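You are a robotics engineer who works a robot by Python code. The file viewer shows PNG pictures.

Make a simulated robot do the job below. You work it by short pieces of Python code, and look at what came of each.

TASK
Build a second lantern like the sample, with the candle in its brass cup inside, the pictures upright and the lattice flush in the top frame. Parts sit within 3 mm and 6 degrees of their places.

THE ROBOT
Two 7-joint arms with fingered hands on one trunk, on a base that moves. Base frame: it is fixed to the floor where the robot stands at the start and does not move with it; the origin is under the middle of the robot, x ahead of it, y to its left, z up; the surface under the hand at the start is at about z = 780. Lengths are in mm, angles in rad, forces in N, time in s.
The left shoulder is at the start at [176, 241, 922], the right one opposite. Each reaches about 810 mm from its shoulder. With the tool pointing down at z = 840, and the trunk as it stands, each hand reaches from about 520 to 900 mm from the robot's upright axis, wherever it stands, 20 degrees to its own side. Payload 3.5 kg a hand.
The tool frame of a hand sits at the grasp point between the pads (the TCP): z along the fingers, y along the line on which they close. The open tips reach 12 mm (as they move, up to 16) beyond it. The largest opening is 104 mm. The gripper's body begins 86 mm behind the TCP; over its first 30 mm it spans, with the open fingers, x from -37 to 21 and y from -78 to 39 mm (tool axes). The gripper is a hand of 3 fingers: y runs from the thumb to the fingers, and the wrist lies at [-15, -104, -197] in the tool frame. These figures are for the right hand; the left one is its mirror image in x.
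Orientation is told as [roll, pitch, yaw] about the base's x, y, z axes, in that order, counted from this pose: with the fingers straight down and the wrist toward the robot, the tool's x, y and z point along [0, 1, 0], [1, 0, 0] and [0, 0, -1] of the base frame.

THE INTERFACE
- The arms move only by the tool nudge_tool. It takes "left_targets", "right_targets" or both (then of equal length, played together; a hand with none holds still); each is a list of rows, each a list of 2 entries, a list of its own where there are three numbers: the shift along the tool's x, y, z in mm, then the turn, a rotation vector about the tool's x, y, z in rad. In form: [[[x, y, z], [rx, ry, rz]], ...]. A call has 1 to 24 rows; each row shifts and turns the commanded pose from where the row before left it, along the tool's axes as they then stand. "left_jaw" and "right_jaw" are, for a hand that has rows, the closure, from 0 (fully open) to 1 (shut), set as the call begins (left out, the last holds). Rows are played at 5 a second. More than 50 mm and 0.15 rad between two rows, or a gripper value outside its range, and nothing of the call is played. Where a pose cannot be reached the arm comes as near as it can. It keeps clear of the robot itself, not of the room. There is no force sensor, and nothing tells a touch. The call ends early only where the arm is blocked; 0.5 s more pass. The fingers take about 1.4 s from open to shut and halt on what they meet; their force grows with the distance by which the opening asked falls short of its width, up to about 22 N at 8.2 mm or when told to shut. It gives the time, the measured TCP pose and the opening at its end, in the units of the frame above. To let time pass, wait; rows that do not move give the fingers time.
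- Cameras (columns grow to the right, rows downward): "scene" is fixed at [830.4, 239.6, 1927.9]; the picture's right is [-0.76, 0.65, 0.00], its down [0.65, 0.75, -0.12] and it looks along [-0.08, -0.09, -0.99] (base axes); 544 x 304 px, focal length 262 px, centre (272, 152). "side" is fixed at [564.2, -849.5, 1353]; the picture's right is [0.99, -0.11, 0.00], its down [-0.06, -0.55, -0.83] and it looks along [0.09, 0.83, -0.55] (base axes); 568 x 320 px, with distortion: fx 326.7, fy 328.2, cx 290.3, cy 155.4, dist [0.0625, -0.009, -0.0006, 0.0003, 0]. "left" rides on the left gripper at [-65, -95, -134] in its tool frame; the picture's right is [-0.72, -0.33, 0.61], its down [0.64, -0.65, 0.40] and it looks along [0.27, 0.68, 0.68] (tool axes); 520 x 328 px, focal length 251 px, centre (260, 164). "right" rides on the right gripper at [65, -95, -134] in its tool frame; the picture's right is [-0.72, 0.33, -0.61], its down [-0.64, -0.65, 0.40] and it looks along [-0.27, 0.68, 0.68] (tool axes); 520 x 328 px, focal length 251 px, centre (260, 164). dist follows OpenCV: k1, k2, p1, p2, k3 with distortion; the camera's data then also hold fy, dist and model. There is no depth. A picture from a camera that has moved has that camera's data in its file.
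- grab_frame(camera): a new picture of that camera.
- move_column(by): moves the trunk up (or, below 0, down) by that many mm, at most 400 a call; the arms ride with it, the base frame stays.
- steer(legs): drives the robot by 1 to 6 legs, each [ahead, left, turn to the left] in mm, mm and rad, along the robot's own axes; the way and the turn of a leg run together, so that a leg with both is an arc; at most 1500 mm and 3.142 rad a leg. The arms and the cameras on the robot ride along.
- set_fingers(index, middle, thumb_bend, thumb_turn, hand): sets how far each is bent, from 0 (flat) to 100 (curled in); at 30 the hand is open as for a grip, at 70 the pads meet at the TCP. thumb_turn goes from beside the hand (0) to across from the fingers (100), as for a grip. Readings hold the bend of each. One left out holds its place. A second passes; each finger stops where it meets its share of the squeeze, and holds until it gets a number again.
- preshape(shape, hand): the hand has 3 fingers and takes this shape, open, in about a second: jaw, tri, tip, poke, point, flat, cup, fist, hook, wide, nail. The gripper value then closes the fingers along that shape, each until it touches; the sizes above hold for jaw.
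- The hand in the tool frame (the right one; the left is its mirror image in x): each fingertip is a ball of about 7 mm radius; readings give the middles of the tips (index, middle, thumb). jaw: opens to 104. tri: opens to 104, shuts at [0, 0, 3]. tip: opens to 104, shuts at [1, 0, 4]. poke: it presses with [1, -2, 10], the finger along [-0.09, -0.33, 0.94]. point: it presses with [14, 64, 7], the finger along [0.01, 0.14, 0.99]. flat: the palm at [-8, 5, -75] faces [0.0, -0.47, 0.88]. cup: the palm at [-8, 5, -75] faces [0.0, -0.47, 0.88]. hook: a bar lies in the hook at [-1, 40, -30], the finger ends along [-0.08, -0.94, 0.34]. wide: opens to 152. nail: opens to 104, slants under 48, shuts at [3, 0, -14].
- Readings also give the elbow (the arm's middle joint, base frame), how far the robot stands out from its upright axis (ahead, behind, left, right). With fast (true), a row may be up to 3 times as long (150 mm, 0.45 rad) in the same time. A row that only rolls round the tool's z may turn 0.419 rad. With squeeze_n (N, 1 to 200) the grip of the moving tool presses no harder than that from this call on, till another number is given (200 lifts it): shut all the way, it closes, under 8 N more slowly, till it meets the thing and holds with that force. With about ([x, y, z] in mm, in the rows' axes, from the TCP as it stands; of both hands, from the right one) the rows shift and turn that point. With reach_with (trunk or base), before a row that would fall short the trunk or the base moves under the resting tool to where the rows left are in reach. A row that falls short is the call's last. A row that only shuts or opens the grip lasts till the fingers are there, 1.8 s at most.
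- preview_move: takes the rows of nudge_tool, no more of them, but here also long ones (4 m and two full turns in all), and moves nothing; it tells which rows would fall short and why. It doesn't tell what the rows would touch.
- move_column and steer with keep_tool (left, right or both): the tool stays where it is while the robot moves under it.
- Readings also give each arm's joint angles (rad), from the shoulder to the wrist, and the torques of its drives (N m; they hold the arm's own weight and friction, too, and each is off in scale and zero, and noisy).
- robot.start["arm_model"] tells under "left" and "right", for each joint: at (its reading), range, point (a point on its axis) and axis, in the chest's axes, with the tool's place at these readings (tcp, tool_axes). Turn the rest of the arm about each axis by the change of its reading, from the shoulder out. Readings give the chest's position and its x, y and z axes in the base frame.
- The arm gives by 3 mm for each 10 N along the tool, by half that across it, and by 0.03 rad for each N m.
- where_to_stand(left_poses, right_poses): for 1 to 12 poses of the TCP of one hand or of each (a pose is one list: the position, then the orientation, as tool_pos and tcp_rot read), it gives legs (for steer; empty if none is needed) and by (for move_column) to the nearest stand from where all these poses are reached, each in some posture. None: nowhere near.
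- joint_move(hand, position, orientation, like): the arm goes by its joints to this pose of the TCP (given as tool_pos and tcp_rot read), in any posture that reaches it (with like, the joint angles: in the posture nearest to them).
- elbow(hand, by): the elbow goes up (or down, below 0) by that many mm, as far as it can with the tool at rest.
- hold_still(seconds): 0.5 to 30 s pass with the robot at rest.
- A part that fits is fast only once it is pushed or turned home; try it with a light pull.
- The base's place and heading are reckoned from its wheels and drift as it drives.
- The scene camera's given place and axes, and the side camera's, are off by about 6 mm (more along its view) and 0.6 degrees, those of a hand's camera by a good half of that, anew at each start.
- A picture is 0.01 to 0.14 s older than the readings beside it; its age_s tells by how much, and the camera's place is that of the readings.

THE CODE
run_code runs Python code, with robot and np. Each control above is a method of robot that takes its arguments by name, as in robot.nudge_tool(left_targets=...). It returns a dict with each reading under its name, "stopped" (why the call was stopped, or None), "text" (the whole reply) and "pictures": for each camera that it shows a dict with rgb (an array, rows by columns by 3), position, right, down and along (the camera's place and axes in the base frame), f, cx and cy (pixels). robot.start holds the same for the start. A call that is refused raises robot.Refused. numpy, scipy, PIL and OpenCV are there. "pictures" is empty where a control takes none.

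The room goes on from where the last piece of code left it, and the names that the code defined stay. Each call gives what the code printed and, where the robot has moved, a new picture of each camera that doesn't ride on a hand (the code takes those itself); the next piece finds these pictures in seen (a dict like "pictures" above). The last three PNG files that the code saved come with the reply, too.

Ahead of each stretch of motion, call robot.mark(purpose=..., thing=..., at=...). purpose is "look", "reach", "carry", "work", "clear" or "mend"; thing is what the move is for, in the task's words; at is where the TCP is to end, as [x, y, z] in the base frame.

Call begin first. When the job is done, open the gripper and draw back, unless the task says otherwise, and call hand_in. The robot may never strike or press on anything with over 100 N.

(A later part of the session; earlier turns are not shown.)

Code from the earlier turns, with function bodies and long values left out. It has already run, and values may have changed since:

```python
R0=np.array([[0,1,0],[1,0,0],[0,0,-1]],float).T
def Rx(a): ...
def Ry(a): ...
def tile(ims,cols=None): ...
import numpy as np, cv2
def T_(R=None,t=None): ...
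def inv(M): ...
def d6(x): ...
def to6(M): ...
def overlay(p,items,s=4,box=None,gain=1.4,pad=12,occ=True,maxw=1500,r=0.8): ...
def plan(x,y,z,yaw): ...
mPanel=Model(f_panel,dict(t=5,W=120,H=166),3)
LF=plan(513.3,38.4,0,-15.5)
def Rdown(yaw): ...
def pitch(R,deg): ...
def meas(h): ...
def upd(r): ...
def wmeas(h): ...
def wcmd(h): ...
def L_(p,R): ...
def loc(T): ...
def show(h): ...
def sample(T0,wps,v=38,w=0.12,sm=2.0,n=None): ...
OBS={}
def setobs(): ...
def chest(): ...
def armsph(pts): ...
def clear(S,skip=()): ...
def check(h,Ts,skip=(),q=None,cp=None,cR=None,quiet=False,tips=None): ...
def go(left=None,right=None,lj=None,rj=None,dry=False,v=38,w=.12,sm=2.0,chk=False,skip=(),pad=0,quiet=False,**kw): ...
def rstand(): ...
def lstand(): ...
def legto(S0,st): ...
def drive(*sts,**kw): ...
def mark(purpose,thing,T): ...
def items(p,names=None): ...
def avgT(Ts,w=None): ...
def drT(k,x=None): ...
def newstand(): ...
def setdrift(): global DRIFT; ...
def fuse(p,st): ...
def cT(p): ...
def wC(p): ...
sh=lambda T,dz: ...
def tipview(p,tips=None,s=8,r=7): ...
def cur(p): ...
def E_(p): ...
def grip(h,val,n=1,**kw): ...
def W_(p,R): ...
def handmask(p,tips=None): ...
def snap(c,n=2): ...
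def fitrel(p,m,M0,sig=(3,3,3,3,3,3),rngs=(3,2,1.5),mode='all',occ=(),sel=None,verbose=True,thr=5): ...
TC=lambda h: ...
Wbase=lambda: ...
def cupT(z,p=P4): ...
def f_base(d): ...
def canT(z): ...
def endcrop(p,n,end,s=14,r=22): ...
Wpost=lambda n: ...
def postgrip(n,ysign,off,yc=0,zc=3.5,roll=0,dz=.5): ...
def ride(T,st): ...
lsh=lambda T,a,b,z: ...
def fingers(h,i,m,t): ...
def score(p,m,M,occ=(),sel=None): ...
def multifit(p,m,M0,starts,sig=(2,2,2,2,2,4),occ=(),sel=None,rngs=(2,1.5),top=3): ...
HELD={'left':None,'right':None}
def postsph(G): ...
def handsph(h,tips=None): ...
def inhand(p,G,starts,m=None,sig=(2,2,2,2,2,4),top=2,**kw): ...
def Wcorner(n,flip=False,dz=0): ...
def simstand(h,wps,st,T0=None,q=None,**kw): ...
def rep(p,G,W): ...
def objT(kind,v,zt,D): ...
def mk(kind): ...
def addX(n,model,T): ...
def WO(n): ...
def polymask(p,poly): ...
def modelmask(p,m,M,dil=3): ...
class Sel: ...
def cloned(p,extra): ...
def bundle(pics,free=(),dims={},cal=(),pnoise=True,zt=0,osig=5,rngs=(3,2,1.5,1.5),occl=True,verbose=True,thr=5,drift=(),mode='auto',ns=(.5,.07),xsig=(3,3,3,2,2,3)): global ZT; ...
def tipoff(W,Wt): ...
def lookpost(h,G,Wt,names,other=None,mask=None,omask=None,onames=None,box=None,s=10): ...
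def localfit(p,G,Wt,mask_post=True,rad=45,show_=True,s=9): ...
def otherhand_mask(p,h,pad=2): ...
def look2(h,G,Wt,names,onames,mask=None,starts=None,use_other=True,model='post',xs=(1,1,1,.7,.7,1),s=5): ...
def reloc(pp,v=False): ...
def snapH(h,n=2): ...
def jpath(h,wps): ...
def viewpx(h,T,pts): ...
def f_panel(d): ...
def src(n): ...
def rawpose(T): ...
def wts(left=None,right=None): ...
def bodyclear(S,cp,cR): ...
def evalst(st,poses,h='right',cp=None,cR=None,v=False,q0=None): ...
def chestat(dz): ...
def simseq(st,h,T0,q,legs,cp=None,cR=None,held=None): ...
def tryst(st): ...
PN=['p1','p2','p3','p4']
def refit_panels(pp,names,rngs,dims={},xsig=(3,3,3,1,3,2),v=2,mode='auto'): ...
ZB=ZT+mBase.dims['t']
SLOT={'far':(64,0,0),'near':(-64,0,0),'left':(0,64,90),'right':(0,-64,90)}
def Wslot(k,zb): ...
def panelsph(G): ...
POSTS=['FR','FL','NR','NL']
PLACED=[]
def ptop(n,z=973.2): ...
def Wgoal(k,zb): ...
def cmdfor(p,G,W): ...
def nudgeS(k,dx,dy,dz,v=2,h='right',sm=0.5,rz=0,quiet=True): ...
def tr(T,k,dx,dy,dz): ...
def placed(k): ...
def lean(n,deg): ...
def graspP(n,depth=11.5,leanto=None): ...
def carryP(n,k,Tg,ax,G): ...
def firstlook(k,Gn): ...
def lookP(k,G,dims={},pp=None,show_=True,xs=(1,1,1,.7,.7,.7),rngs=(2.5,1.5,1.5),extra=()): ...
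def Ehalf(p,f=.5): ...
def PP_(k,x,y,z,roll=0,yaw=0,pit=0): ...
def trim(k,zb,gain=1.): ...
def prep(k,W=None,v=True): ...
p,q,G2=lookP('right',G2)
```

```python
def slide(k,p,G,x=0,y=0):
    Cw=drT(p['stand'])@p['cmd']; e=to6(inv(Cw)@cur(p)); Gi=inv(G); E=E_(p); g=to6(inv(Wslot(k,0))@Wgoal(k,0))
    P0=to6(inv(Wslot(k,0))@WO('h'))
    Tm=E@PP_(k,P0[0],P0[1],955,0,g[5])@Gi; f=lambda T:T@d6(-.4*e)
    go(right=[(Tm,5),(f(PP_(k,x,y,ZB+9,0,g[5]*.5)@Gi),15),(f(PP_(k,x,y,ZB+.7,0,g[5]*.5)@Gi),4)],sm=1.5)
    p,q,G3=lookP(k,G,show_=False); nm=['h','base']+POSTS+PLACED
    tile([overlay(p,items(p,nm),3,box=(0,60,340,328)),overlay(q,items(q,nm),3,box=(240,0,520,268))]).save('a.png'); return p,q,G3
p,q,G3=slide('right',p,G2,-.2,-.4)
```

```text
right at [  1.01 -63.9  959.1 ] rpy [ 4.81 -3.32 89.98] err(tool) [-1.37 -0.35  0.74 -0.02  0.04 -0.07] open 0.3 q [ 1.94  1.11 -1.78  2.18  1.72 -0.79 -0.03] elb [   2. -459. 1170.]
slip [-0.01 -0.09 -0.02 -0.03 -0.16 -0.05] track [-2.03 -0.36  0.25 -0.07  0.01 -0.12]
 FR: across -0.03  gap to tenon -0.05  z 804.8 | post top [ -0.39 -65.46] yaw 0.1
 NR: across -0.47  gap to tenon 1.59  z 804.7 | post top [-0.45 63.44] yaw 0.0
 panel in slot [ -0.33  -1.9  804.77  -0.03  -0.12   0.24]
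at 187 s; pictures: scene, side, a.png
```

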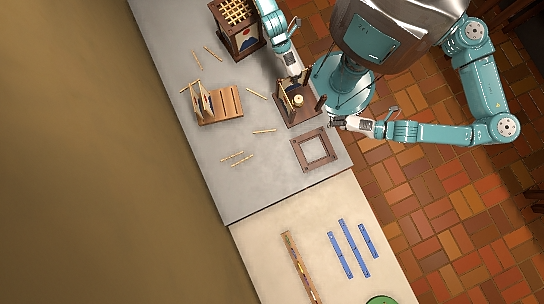

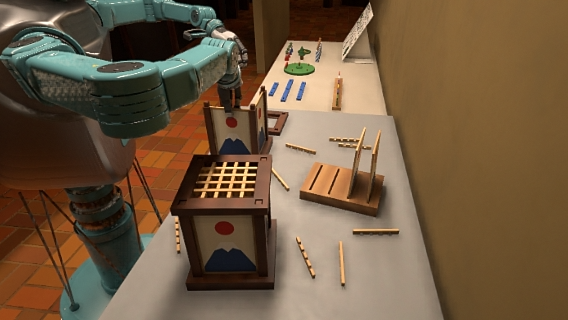

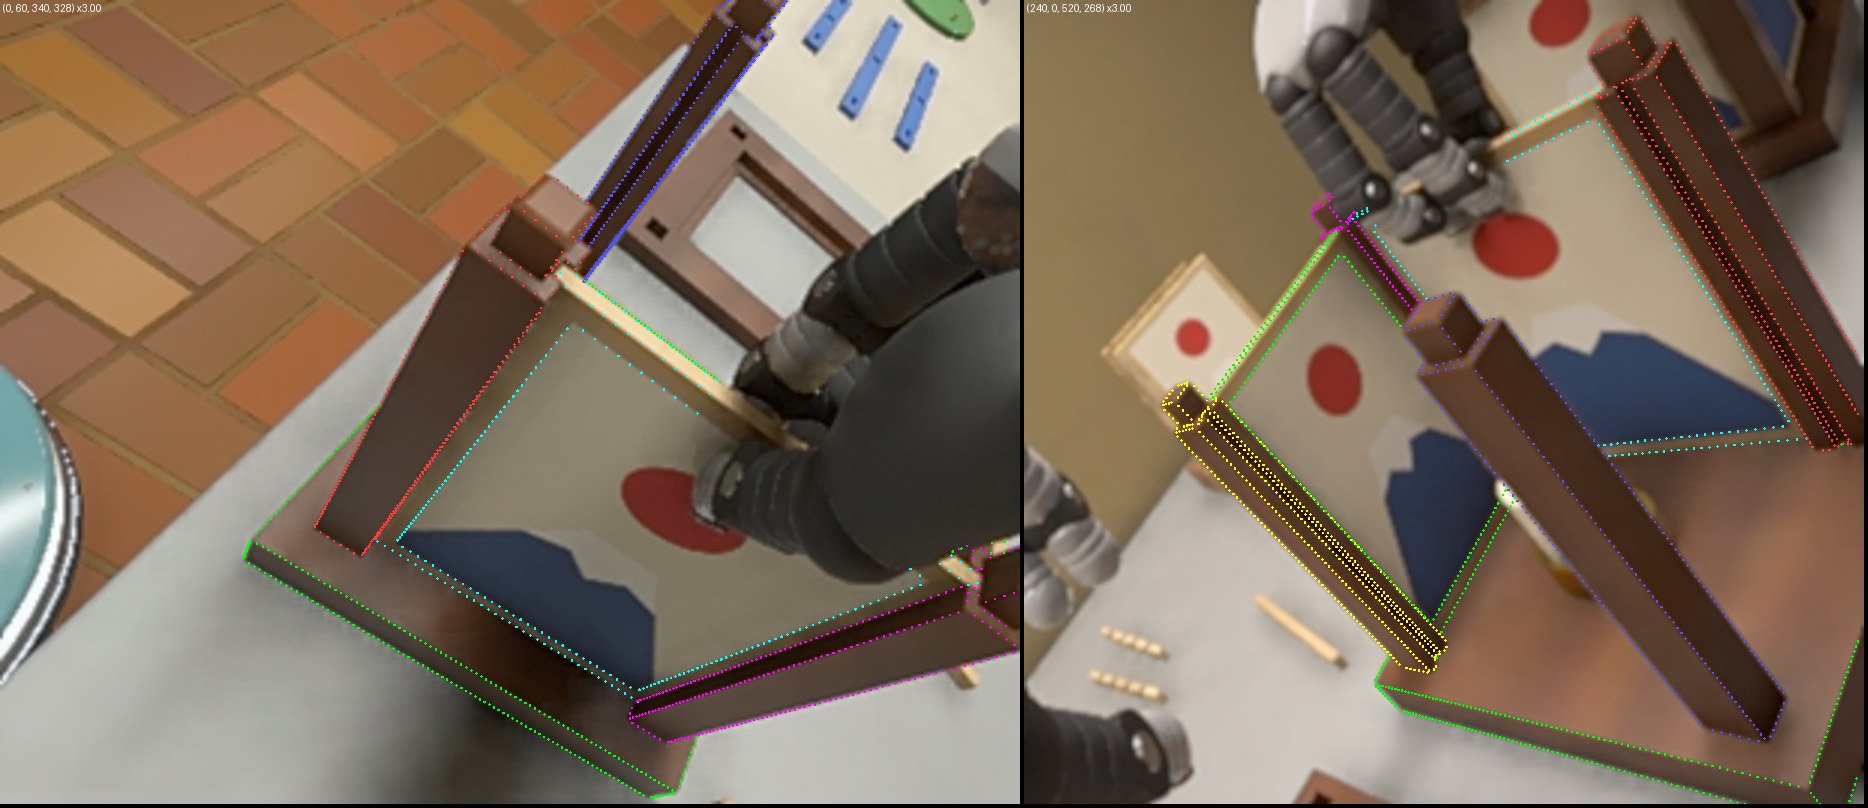

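```python
nudgeS('right',0.1,1.2,-0.5)
placed('right')
addX('p3','panel',LF@plan(347.6,-143.5,787.4,-11.62)@T_(Ry(2.15),[0,0,0])); OBS['p3']=(WO('p3')@T_(np.eye(3),[0,0,84]),[2,58,84])
def release_to(n):
    T0=wcmd('right'); Tg,ax=graspP(n); Th=sh(Tg,55)
    mark('clear','picture panel',sh(T0,60)); grip('right',0.85)
    Tu=sh(T0,62); wps=[(sh(T0,30),20),Tu,Th]
    check('right',sample(T0,wps))
    mark('reach','picture panel',Tg); go(right=wps)
    R2=snap('right',3); q=snap('left',3); q['mask']|=otherhand_mask(q,'right')
    rest=PN[PN.index(n):]
    bundle([(q,['base','frame']+POSTS+PLACED)],free=POSTS+PLACED,xsig=(.5,.5,.5,.3,.3,.5),verbose=False,rngs=(2,1.5)); print({m:ptop(m)[:2].round(1).tolist() for m in POSTS})
    tile([overlay(R2,items(R2,rest+['rack']),3.5,box=(80,80,340,328)),overlay(q,items(q,PLACED+POSTS+['base']),3,box=(240,0,520,268))]).save('a.png'); return R2,Tg,ax
R3,Tg,ax=release_to('p3')
```

```text
right at [ -0.49 -64.11 958.1 ] rpy [ 4.81 -3.21 89.98] err(tool) [-1.11 -0.69  1.24  0.09  0.04 -0.06] open 13.6 q [ 1.93  1.11 -1.78  2.18  1.71 -0.79 -0.02] elb [   4. -458. 1171.]
tips [  6.3  14.1   3.6 -12.1  13.7   4.1  -0.1 -15.1   3.2] bend [64.0, 65.0, 65.0, 100.0]
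right 19 rows ikerr 0 margin (np.float64(0.33), 4, 0) q [ 1.94  0.67 -1.77  1.03  1.14 -1.26  1.16] elb [  37. -329. 1188.] {('Pright', 'hand'): (5, 0, 20), ('FR', 'hand'): (19, 5, 16)}
right at [ 352.04 -144.85  998.3 ] rpy [  0.    -1.26 -11.49] err(tool) [-0.43  1.46  0.6   0.09  0.   -0.13] open 13.4 q [ 1.98  0.65 -1.88  1.03  1.21 -1.22  1.17] elb [  36. -327. 1199.]
{'FR': [65.0, -64.2], 'FL': [64.5, 63.3], 'NR': [-63.2, -64.7], 'NL': [-63.2, 62.8]}
at 193 s; pictures: scene, side, a.png
```

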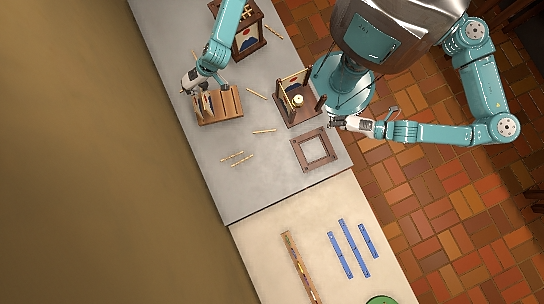

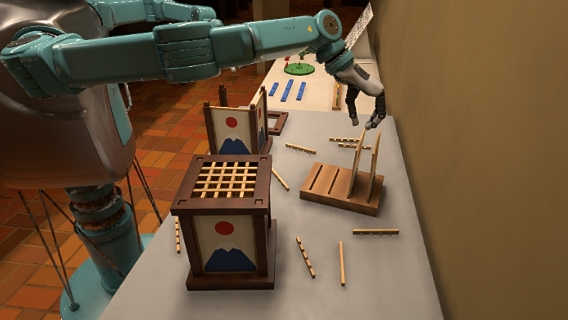

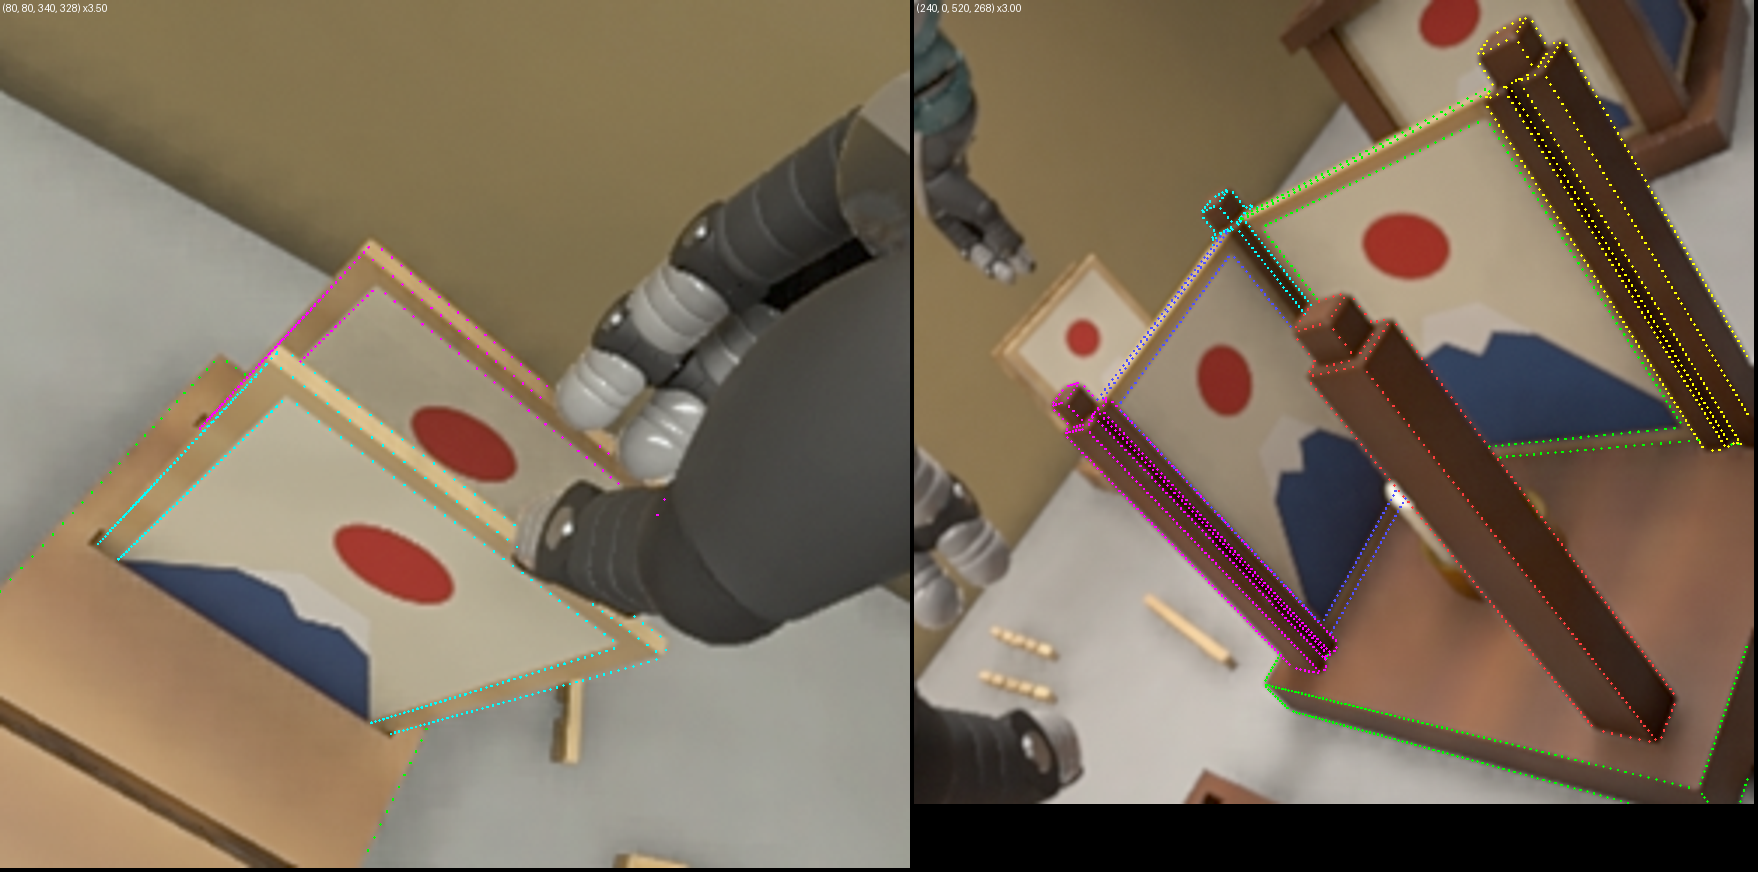

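```python
go(right=[(Tg,14)])
grip('right',1.0,squeeze_n=15)
Gn=d6(np.array([0,-.5,-.8,3.7,0.5,-0.7]))@T_(R0.T,[0,0,0])@T_(np.eye(3),[0,0,-156.5])
def carryP(n,k,Tg,ax,G,roll=-1.8):
    OBS.pop(n,None); HELD['right']=panelsph(G); Th=PP_(k,0,3*np.sign(roll),994.5,roll)@inv(G); T1=Tg.copy(); T1[:3,3]+=ax*32; a=loc(Tg)[:3,3]; e=loc(Th)[:3,3]; y=SLOT[k][2]
    def mid(f,z,fy): return L_(list(a[:2]*(1-f)+e[:2]*f)+[z],Rdown(-11.6+(y+11.6)*fy)@Rx(-3))
    return [(T1,14),mid(.04,1050,0),mid(.3,1150,.3),mid(.7,1166,.8),sh(Th,7),(Th,5)]
wps=carryP('p3','left',Tg,ax,Gn)
go(right=wps,dry=True)
```

```text
right at [ 351.53 -144.16  942.5 ] rpy [ -0.06  -1.32 -11.6 ] err(tool) [ 0.14  0.81  1.39  0.03 -0.06 -0.02] open 13.4 q [ 1.88  0.66 -1.88  1.04  1.15 -1.14  1.24] elb [  40. -328. 1173.]
right at [ 351.67 -143.92  942.9 ] rpy [ -0.06  -1.32 -11.49] err(tool) [ 0.41  0.9   0.99  0.03 -0.05 -0.13] open 0.0 q [ 1.88  0.66 -1.88  1.04  1.15 -1.14  1.24] elb [  40. -328. 1173.]
tips [  6.3   6.4   4.3 -10.9   8.    4.6   0.3  -6.3   2.3] bend [70.0, 69.0, 70.0, 100.0]
right 23 rows ikerr 0 margin (np.float64(0.63), 6, 8) q [ 2.11  0.6  -1.4   1.76  1.79 -1.18  0.19] elb [  25. -316. 1247.] {('table', 'hand'): (11, 0, 21), ('p4', 'hand'): (9, 0, 15), ('rack', 'hand'): (-19, 0, 21), ('FL', 'hand'): (10, 22, 21), ('NL', 'hand'): (7, 22, 37), ('Pfar', 'hand'): (26, 22, 21)}
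arm-arm 85.0
every row is in reach
at 196 s; pictures: scene, side
```

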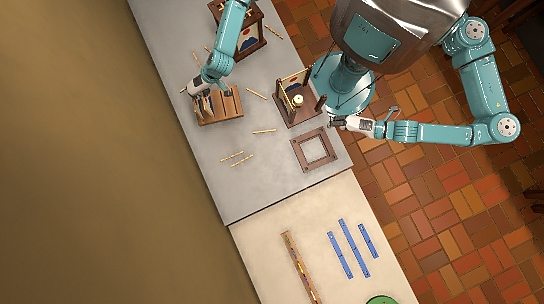

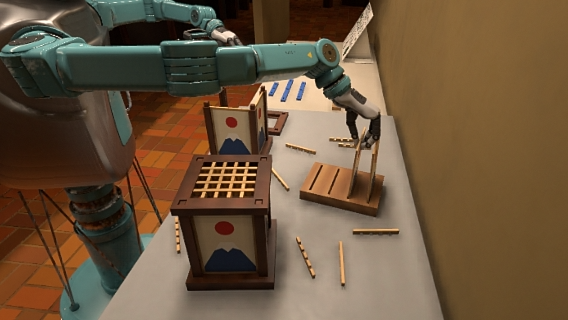

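```python
mark('carry','picture panel',Wslot('left',ZB)@inv(Gn))
go(right=wps,pad=1)
def firstlook(k,Gn):
    p=snap('right',4); q=snap('left',4); q['mask']|=otherhand_mask(q,'right'); p['mask']|=otherhand_mask(p,'left')
    st=[[0,0,z,rx,ry,rz] for z in(-1.5,1) for rx in(-3.5,-2.4,-1.2,0,1.2,2.4,3.5) for ry in(-1,1) for rz in(-1,1)]
    G=inhand(p,Gn,st,m=mPanel,sig=(2,2,3,2,2,2),top=2)
    r=lookP(k,G,pp=(p,q)); nm=['h','base']+POSTS+PLACED
    tile([overlay(p,items(p,nm),3,box=(60,100,340,328)),overlay(q,items(q,nm),3,box=(200,0,520,228))]).save('b.png'); return r
p,q,G1=firstlook('left',Gn)
```

```text
right at [  -0.39   65.23 1149.6 ] rpy [-1.95 -3.78 89.35] err(tool) [-1.46  0.65  0.66 -0.06  0.33  0.08] open 0.3 q [ 2.18  0.6  -1.47  1.74  1.84 -1.14  0.17] elb [  21. -322. 1252.]
309.2 [ 0.47  2.11 -0.13 -0.14 -0.02 -0.71]
309.1 [ 0.46  2.11 -0.13 -0.14 -0.01 -0.71]
slip [ 0.01  0.08  0.21  0.01 -0.02  0.08] track [-1.57  0.49  1.46 -0.11  0.14  0.04]
 FL: across 4.47  gap to tenon -3.13  z 994.9 | post top [ -0.5  -64.53] yaw -0.4
 NL: across 3.58  gap to tenon 3.96  z 991.4 | post top [-0.65 63.59] yaw -1.2
 panel in slot [  3.4   -4.02 993.17  -1.74  -0.22   0.61]
at 201 s; pictures: scene, side, a.png, b.png
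```

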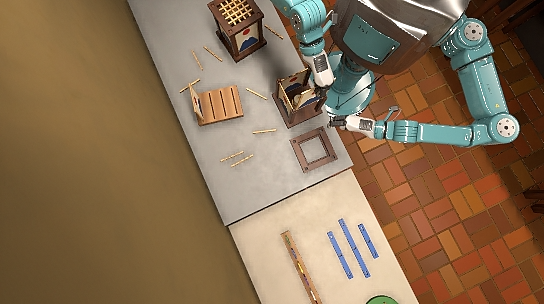

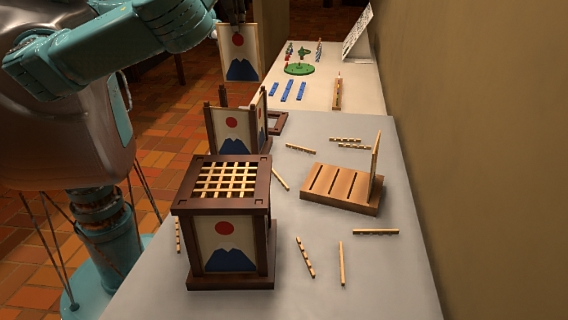

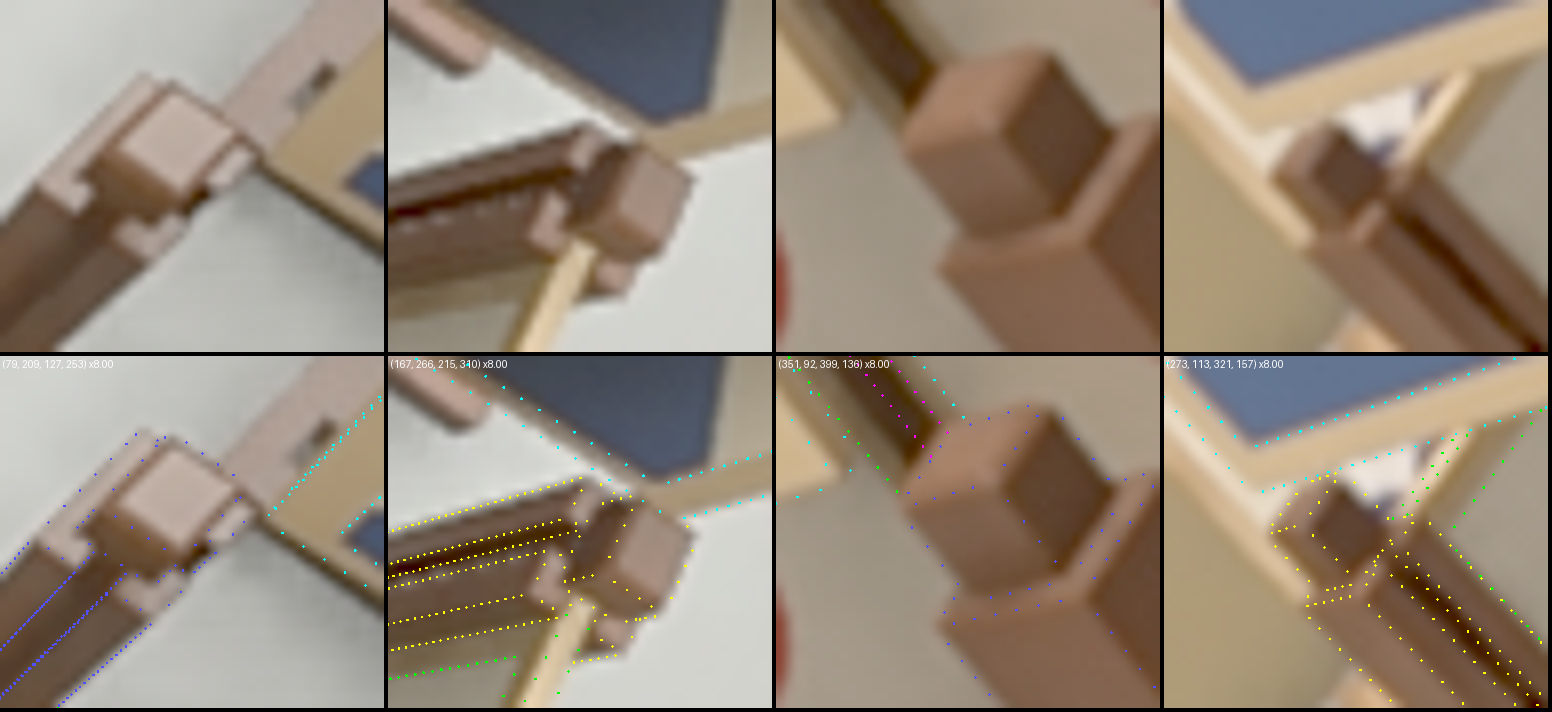

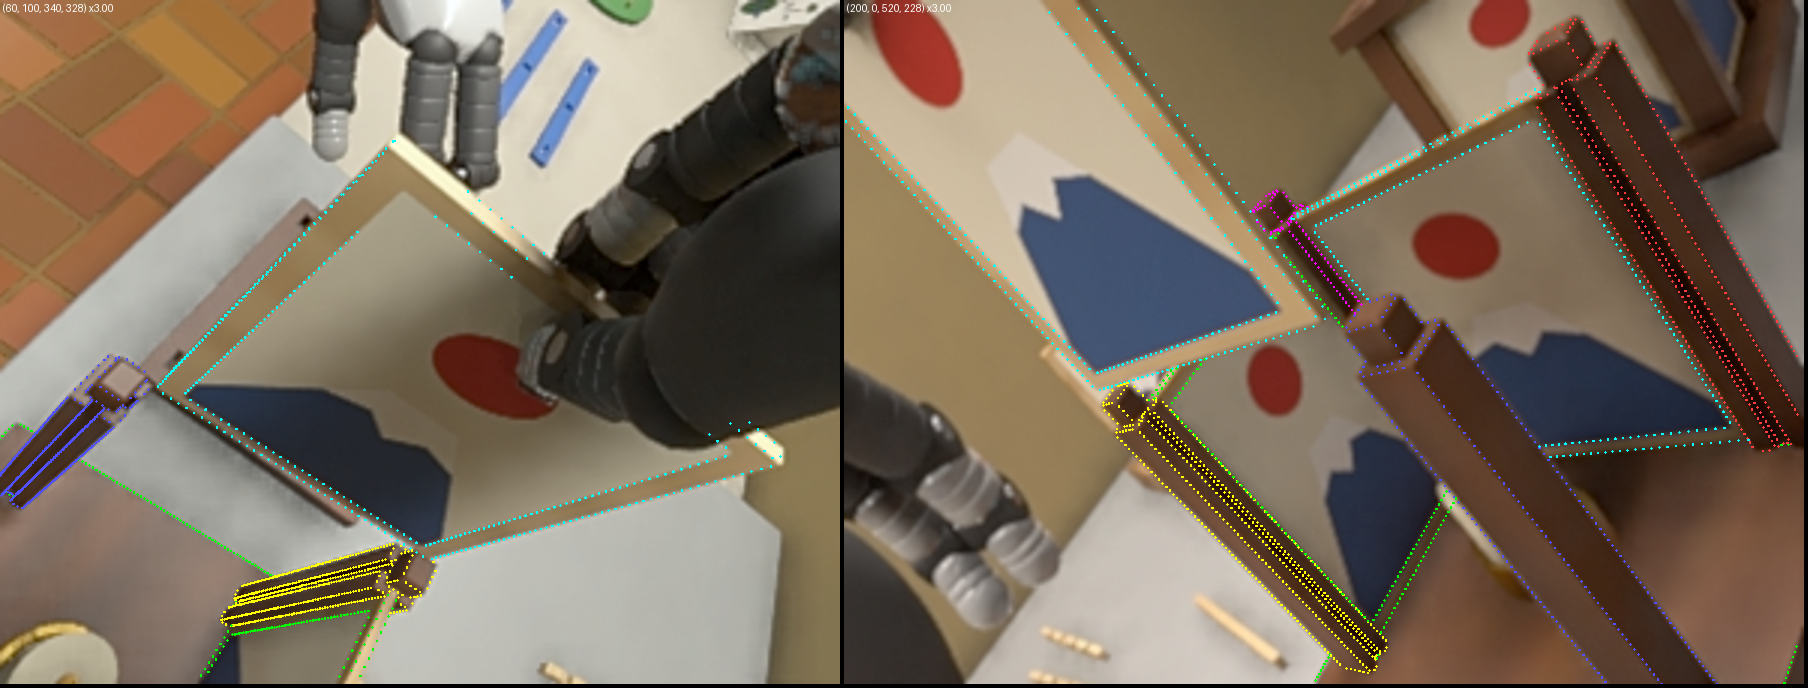

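```python
def goalxy(k):
    o,t=prep(k,v=False); P=to6(inv(Wslot(k,0))@WO('h')); x=P[0]-o[:,0].mean(); yaw=P[5]-np.degrees((o[0,0]-o[1,0])/116); y=(t[0][1]+t[1][1])/2
    return x,y,yaw
def enter(k,p,G,s,bias=0.1):
    x,y,yaw=goalxy(k); x+=bias; E=E_(p); Gi=inv(G); r=-2.2*s; print('goal',x,y,yaw)
    W=[(y-2.6*s,990.3,r),(y-1.2*s,987.6,r),(y+1.9*s,987.3,r),(y+1.9*s,983,r*.9),(y,977.0,-.8*s)]
    wps=[(E@PP_(k,x,yy,z,ro,yaw)@Gi,2.6) for yy,z,ro in W]
    mark('work','picture panel',Wslot(k,ZB)@Gi); go(right=wps,sm=.7,pad=0)
enter('left',p,G1,+1)
p,q,G2=lookP('left',G1)
```

```text
goal -0.5254781383749553 -0.47369314354833136 0.1749780445958104
right at [  -1.31   60.39 1134.  ] rpy [-1.43 -3.55 88.95] err(tool) [-1.56 -0.8   0.04 -0.06 -0.09 -0.01] open 0.2 q [ 2.15  0.62 -1.49  1.78  1.81 -1.11  0.19] elb [  21. -324. 1250.]
slip [ 0.11 -0.07  0.11 -0.14  0.06  0.42] track [-1.7   0.17  1.14 -0.04 -0.09  0.03]
 FL: across -0.56  gap to tenon 0.31  z 978.1 | post top [ -0.55 -64.89] yaw -0.5
 NL: across 0.24  gap to tenon 1.01  z 976.2 | post top [-0.64 63.76] yaw -1.2
 panel in slot [ -0.8   -0.92 977.17  -0.95  -0.07  -0.24]
at 203 s; pictures: scene, side, a.png
```

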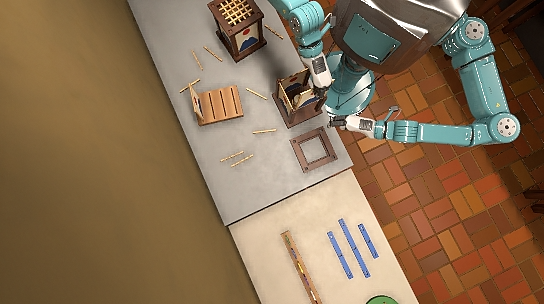

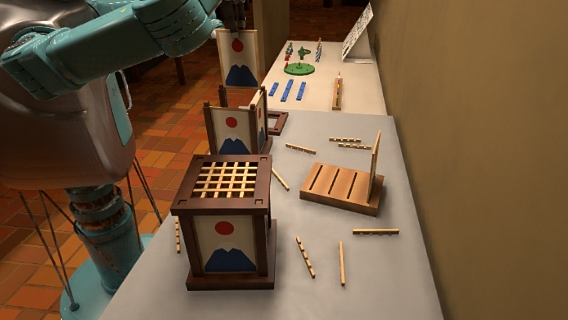

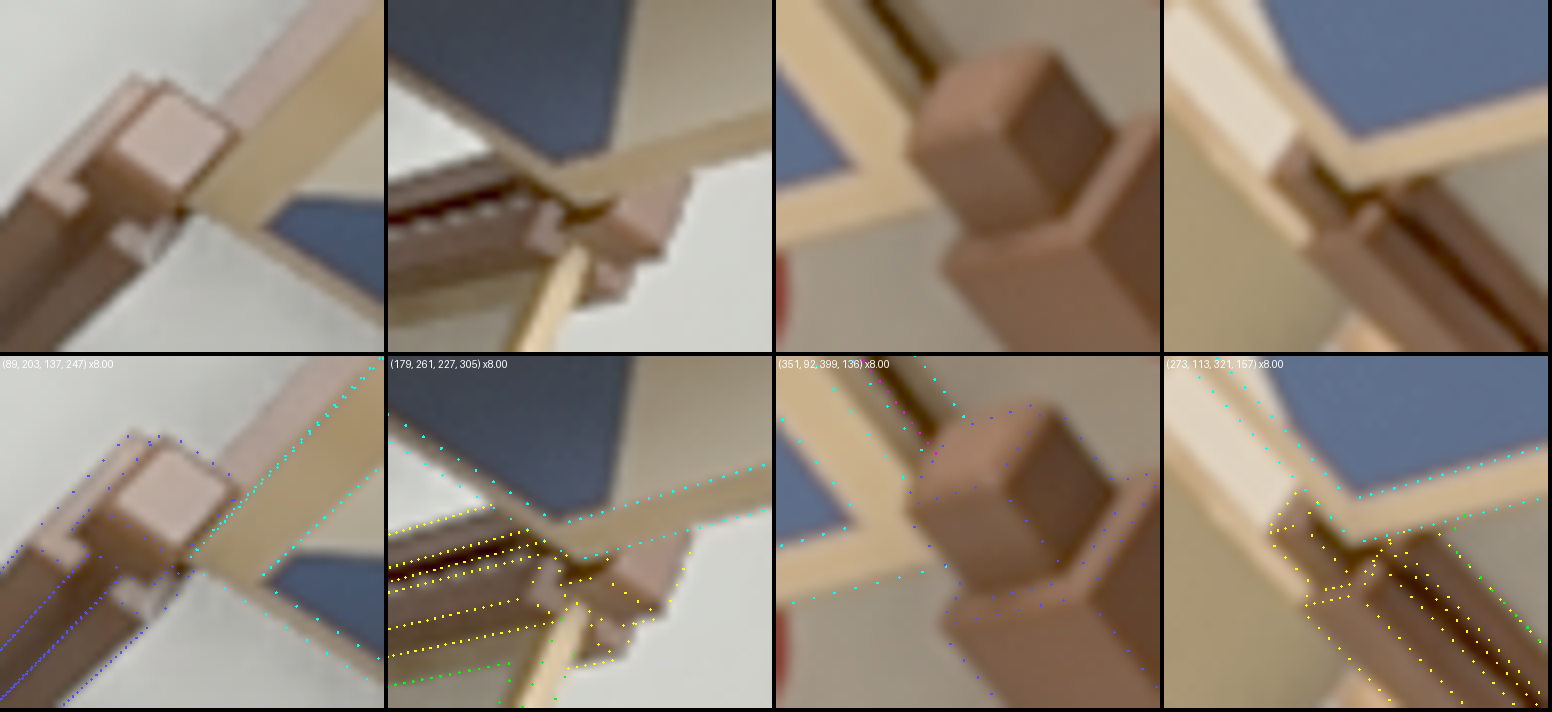

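```python
def snap2():
    p=snap('right',5); q=snap('left',5); q['mask']|=otherhand_mask(q,'right'); return p,q
pp=snap2()
p,q,G2=lookP('left',G2,pp=pp,show_=False)
p,q,G2=lookP('left',G2,pp=pp,show_=False,rngs=(1.5,1.5))
overlay(p,items(p,['h','NL','FL']),6,box=(80,130,340,310)).save('a.png')
```

```text
slip [-0.01  0.01 -0.    0.01  0.01  0.01] track [-1.69  0.17  1.15 -0.03 -0.09  0.02]
 FL: across -0.58  gap to tenon 0.32  z 978.1 | post top [ -0.53 -64.9 ] yaw -0.5
 NL: across 0.25  gap to tenon 1.00  z 976.2 | post top [-0.64 63.76] yaw -1.2
 panel in slot [ -0.8   -0.91 977.17  -0.94  -0.06  -0.25]
slip [-0.  0.  0.  0. -0. -0.] track [-1.69  0.17  1.14 -0.03 -0.09  0.02]
 FL: across -0.58  gap to tenon 0.32  z 978.1 | post top [ -0.54 -64.9 ] yaw -0.5
 NL: across 0.25  gap to tenon 1.00  z 976.2 | post top [-0.65 63.76] yaw -1.2
 panel in slot [ -0.81  -0.91 977.17  -0.94  -0.06  -0.25]
at 203 s; pictures: a.png
```

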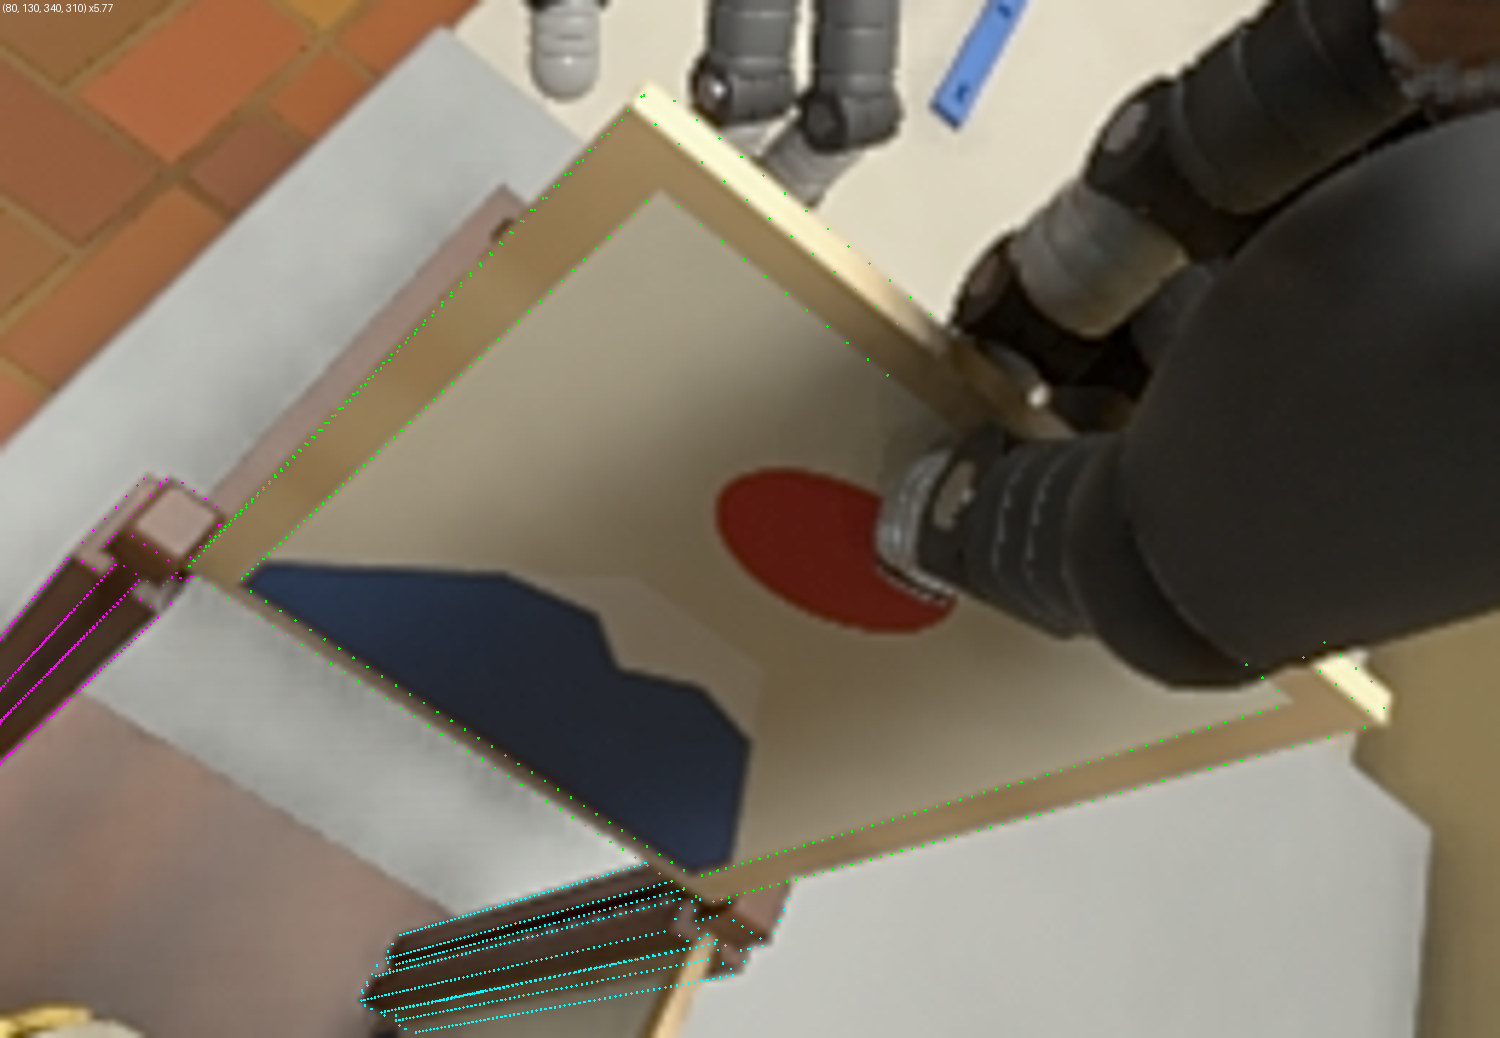

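```python
nudgeS('left',0.25,0.2,-1.0,rz=0.45)
p,q,G2=lookP('left',G2,pp=snap2())
```

```text
slip [ 0.03 -0.04 -0.06 -0.07 -0.03  0.03] track [-1.98  0.19  1.39  0.   -0.1   0.  ]
 FL: across 0.08  gap to tenon 0.28  z 977.0 | post top [ -0.4 -65. ] yaw -0.4
 NL: across 0.14  gap to tenon 1.10  z 975.0 | post top [-0.62 63.72] yaw -1.2
 panel in slot [ -0.45  -1.05 975.99  -0.98  -0.1    0.19]
at 203 s; pictures: scene, side, a.png
```

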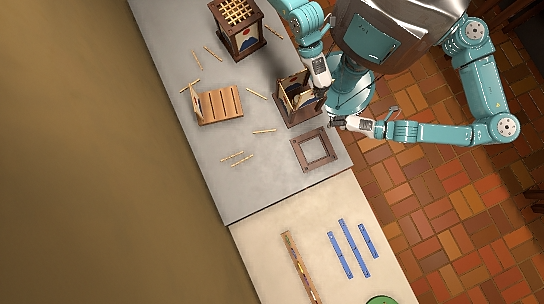

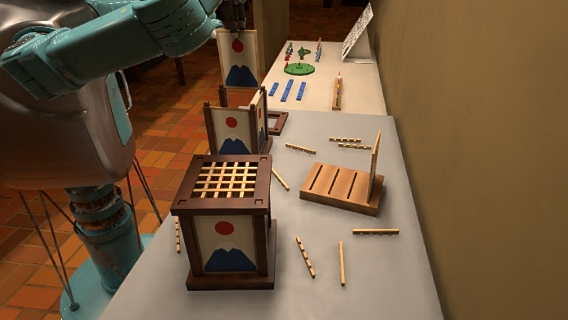

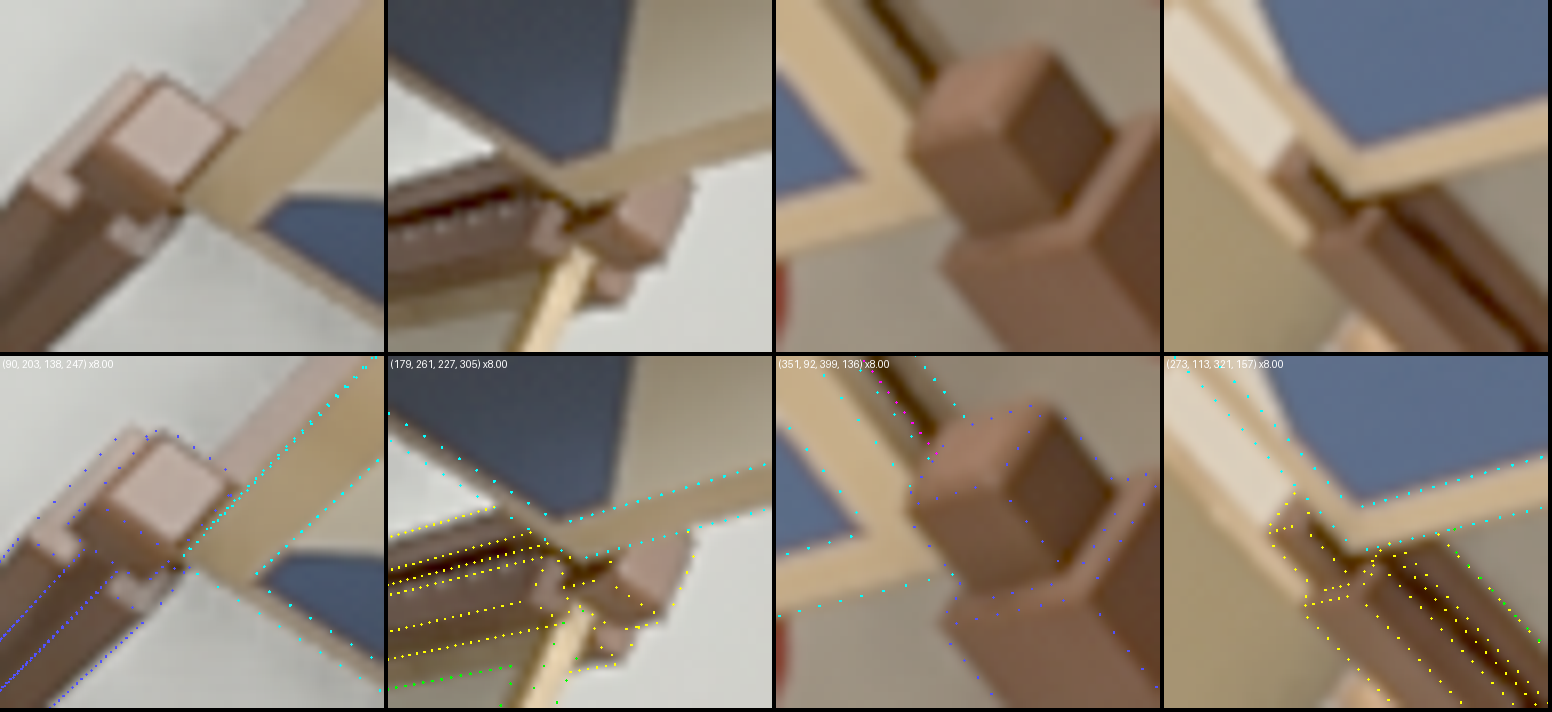

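```python
nudgeS('left',0,0,-4.2,v=1.2)
p,q,G2=lookP('left',G2,pp=snap2())
```

```text
slip [ 0.   -0.05 -0.07 -0.02 -0.02 -0.08] track [-2.12  0.2   0.85 -0.02 -0.04  0.01]
 FL: across 0.27  gap to tenon 0.28  z 973.4 | post top [ -0.48 -65.02] yaw -0.5
 NL: across 0.05  gap to tenon 1.10  z 971.4 | post top [-0.59 63.72] yaw -1.2
 panel in slot [ -0.41  -1.08 972.4   -0.95  -0.14   0.27]
at 204 s; pictures: scene, side, a.png
```

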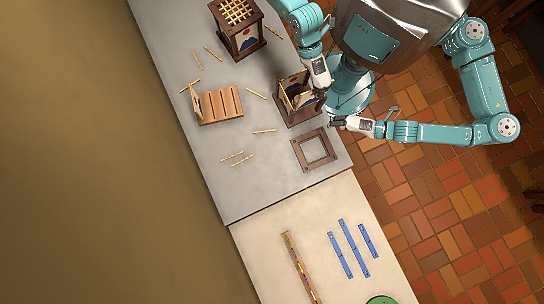

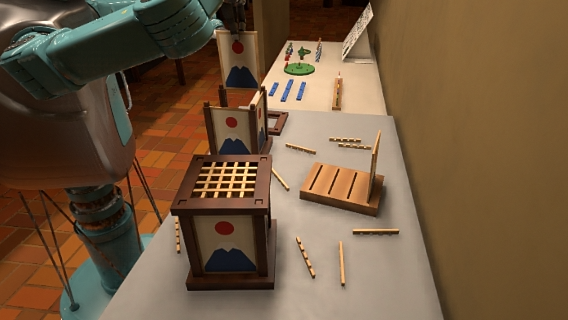

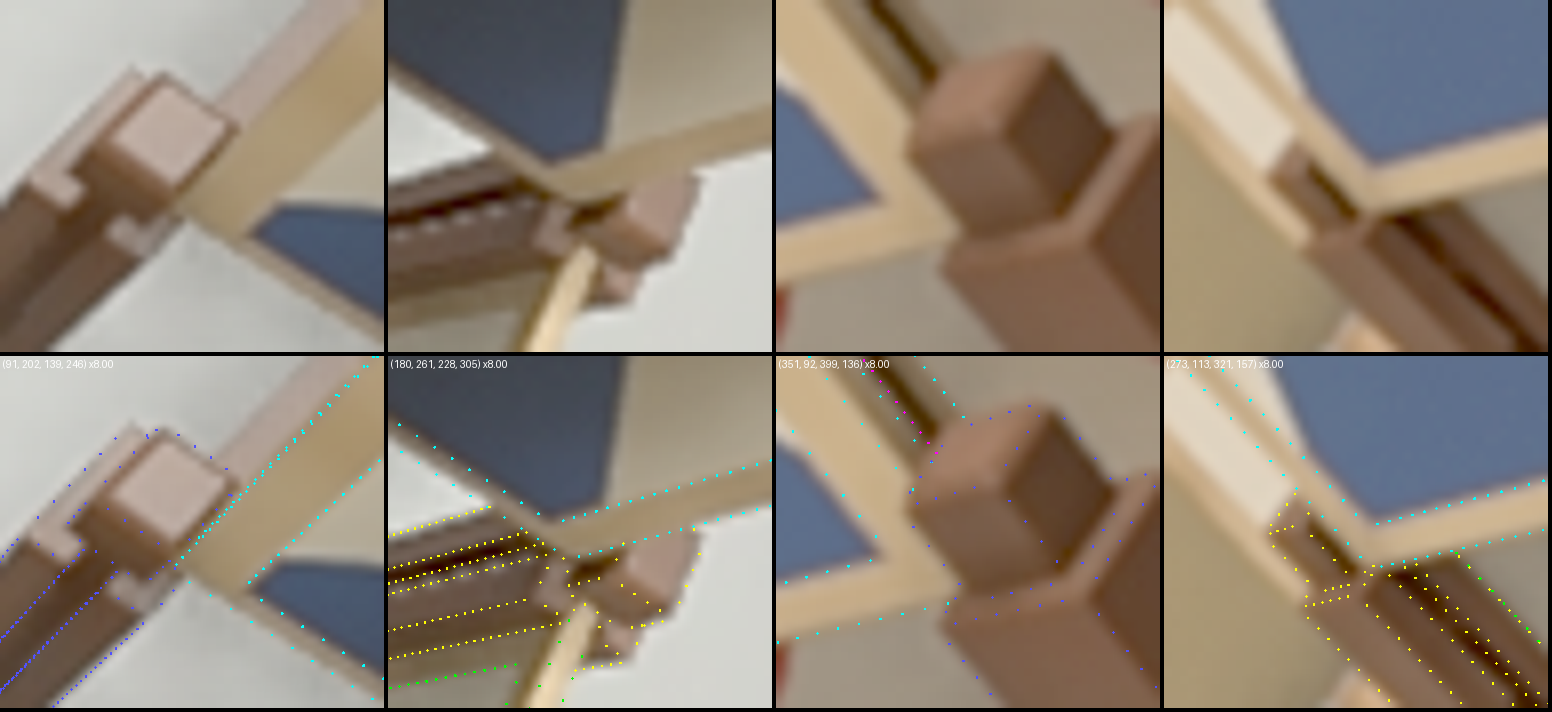

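```python
def slide(k,p,G,x=0,y=0):
    Cw=drT(p['stand'])@p['cmd']; e=to6(inv(Cw)@cur(p)); Gi=inv(G); E=E_(p); g=to6(inv(Wslot(k,0))@Wgoal(k,0))
    P0=to6(inv(Wslot(k,0))@WO('h')); e[2]*=.4; e[3:]*=.4; f=lambda T:T@d6(-e)
    go(right=[(E@PP_(k,P0[0],P0[1],P0[2]-3,P0[3],P0[5],P0[4])@Gi,2),(E@PP_(k,P0[0],(P0[1]+y)/2,955,0,g[5])@Gi,6),(f(PP_(k,x,y,ZB+9,0,g[5]*.5)@Gi),15),(f(PP_(k,x,y,ZB+.4,0,g[5]*.5)@Gi),4)],sm=1.5)
    p,q,G3=lookP(k,G,pp=snap2(),show_=False); nm=['h','base']+POSTS+PLACED
    tile([overlay(p,items(p,nm),3,box=(0,60,340,328)),overlay(q,items(q,nm),3,box=(240,0,520,268))]).save('a.png'); return p,q,G3
p,q,G3=slide('left',p,G2,-.4,-.4)
```

```text
right at [  1.09  62.22 959.6 ] rpy [-0.69 -3.38 89.47] err(tool) [-2.22  0.3   0.68 -0.04 -0.24 -0.39] open 0.3 q [ 1.87  0.68 -1.7   1.95  1.44 -0.81  0.29] elb [  39. -331. 1173.]
slip [-0.03 -0.14 -0.24 -0.08  0.25 -0.02] track [-3.22  0.17  0.22 -0.05 -0.27 -0.31]
 FL: across 0.16  gap to tenon -0.58  z 804.6 | post top [ -0.47 -64.6 ] yaw -0.3
 NL: across -0.03  gap to tenon 1.32  z 804.6 | post top [-0.84 63.49] yaw -1.1
 panel in slot [ -0.26  -1.59 804.61  -0.03  -0.13   0.36]
at 208 s; pictures: scene, side, a.png
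```

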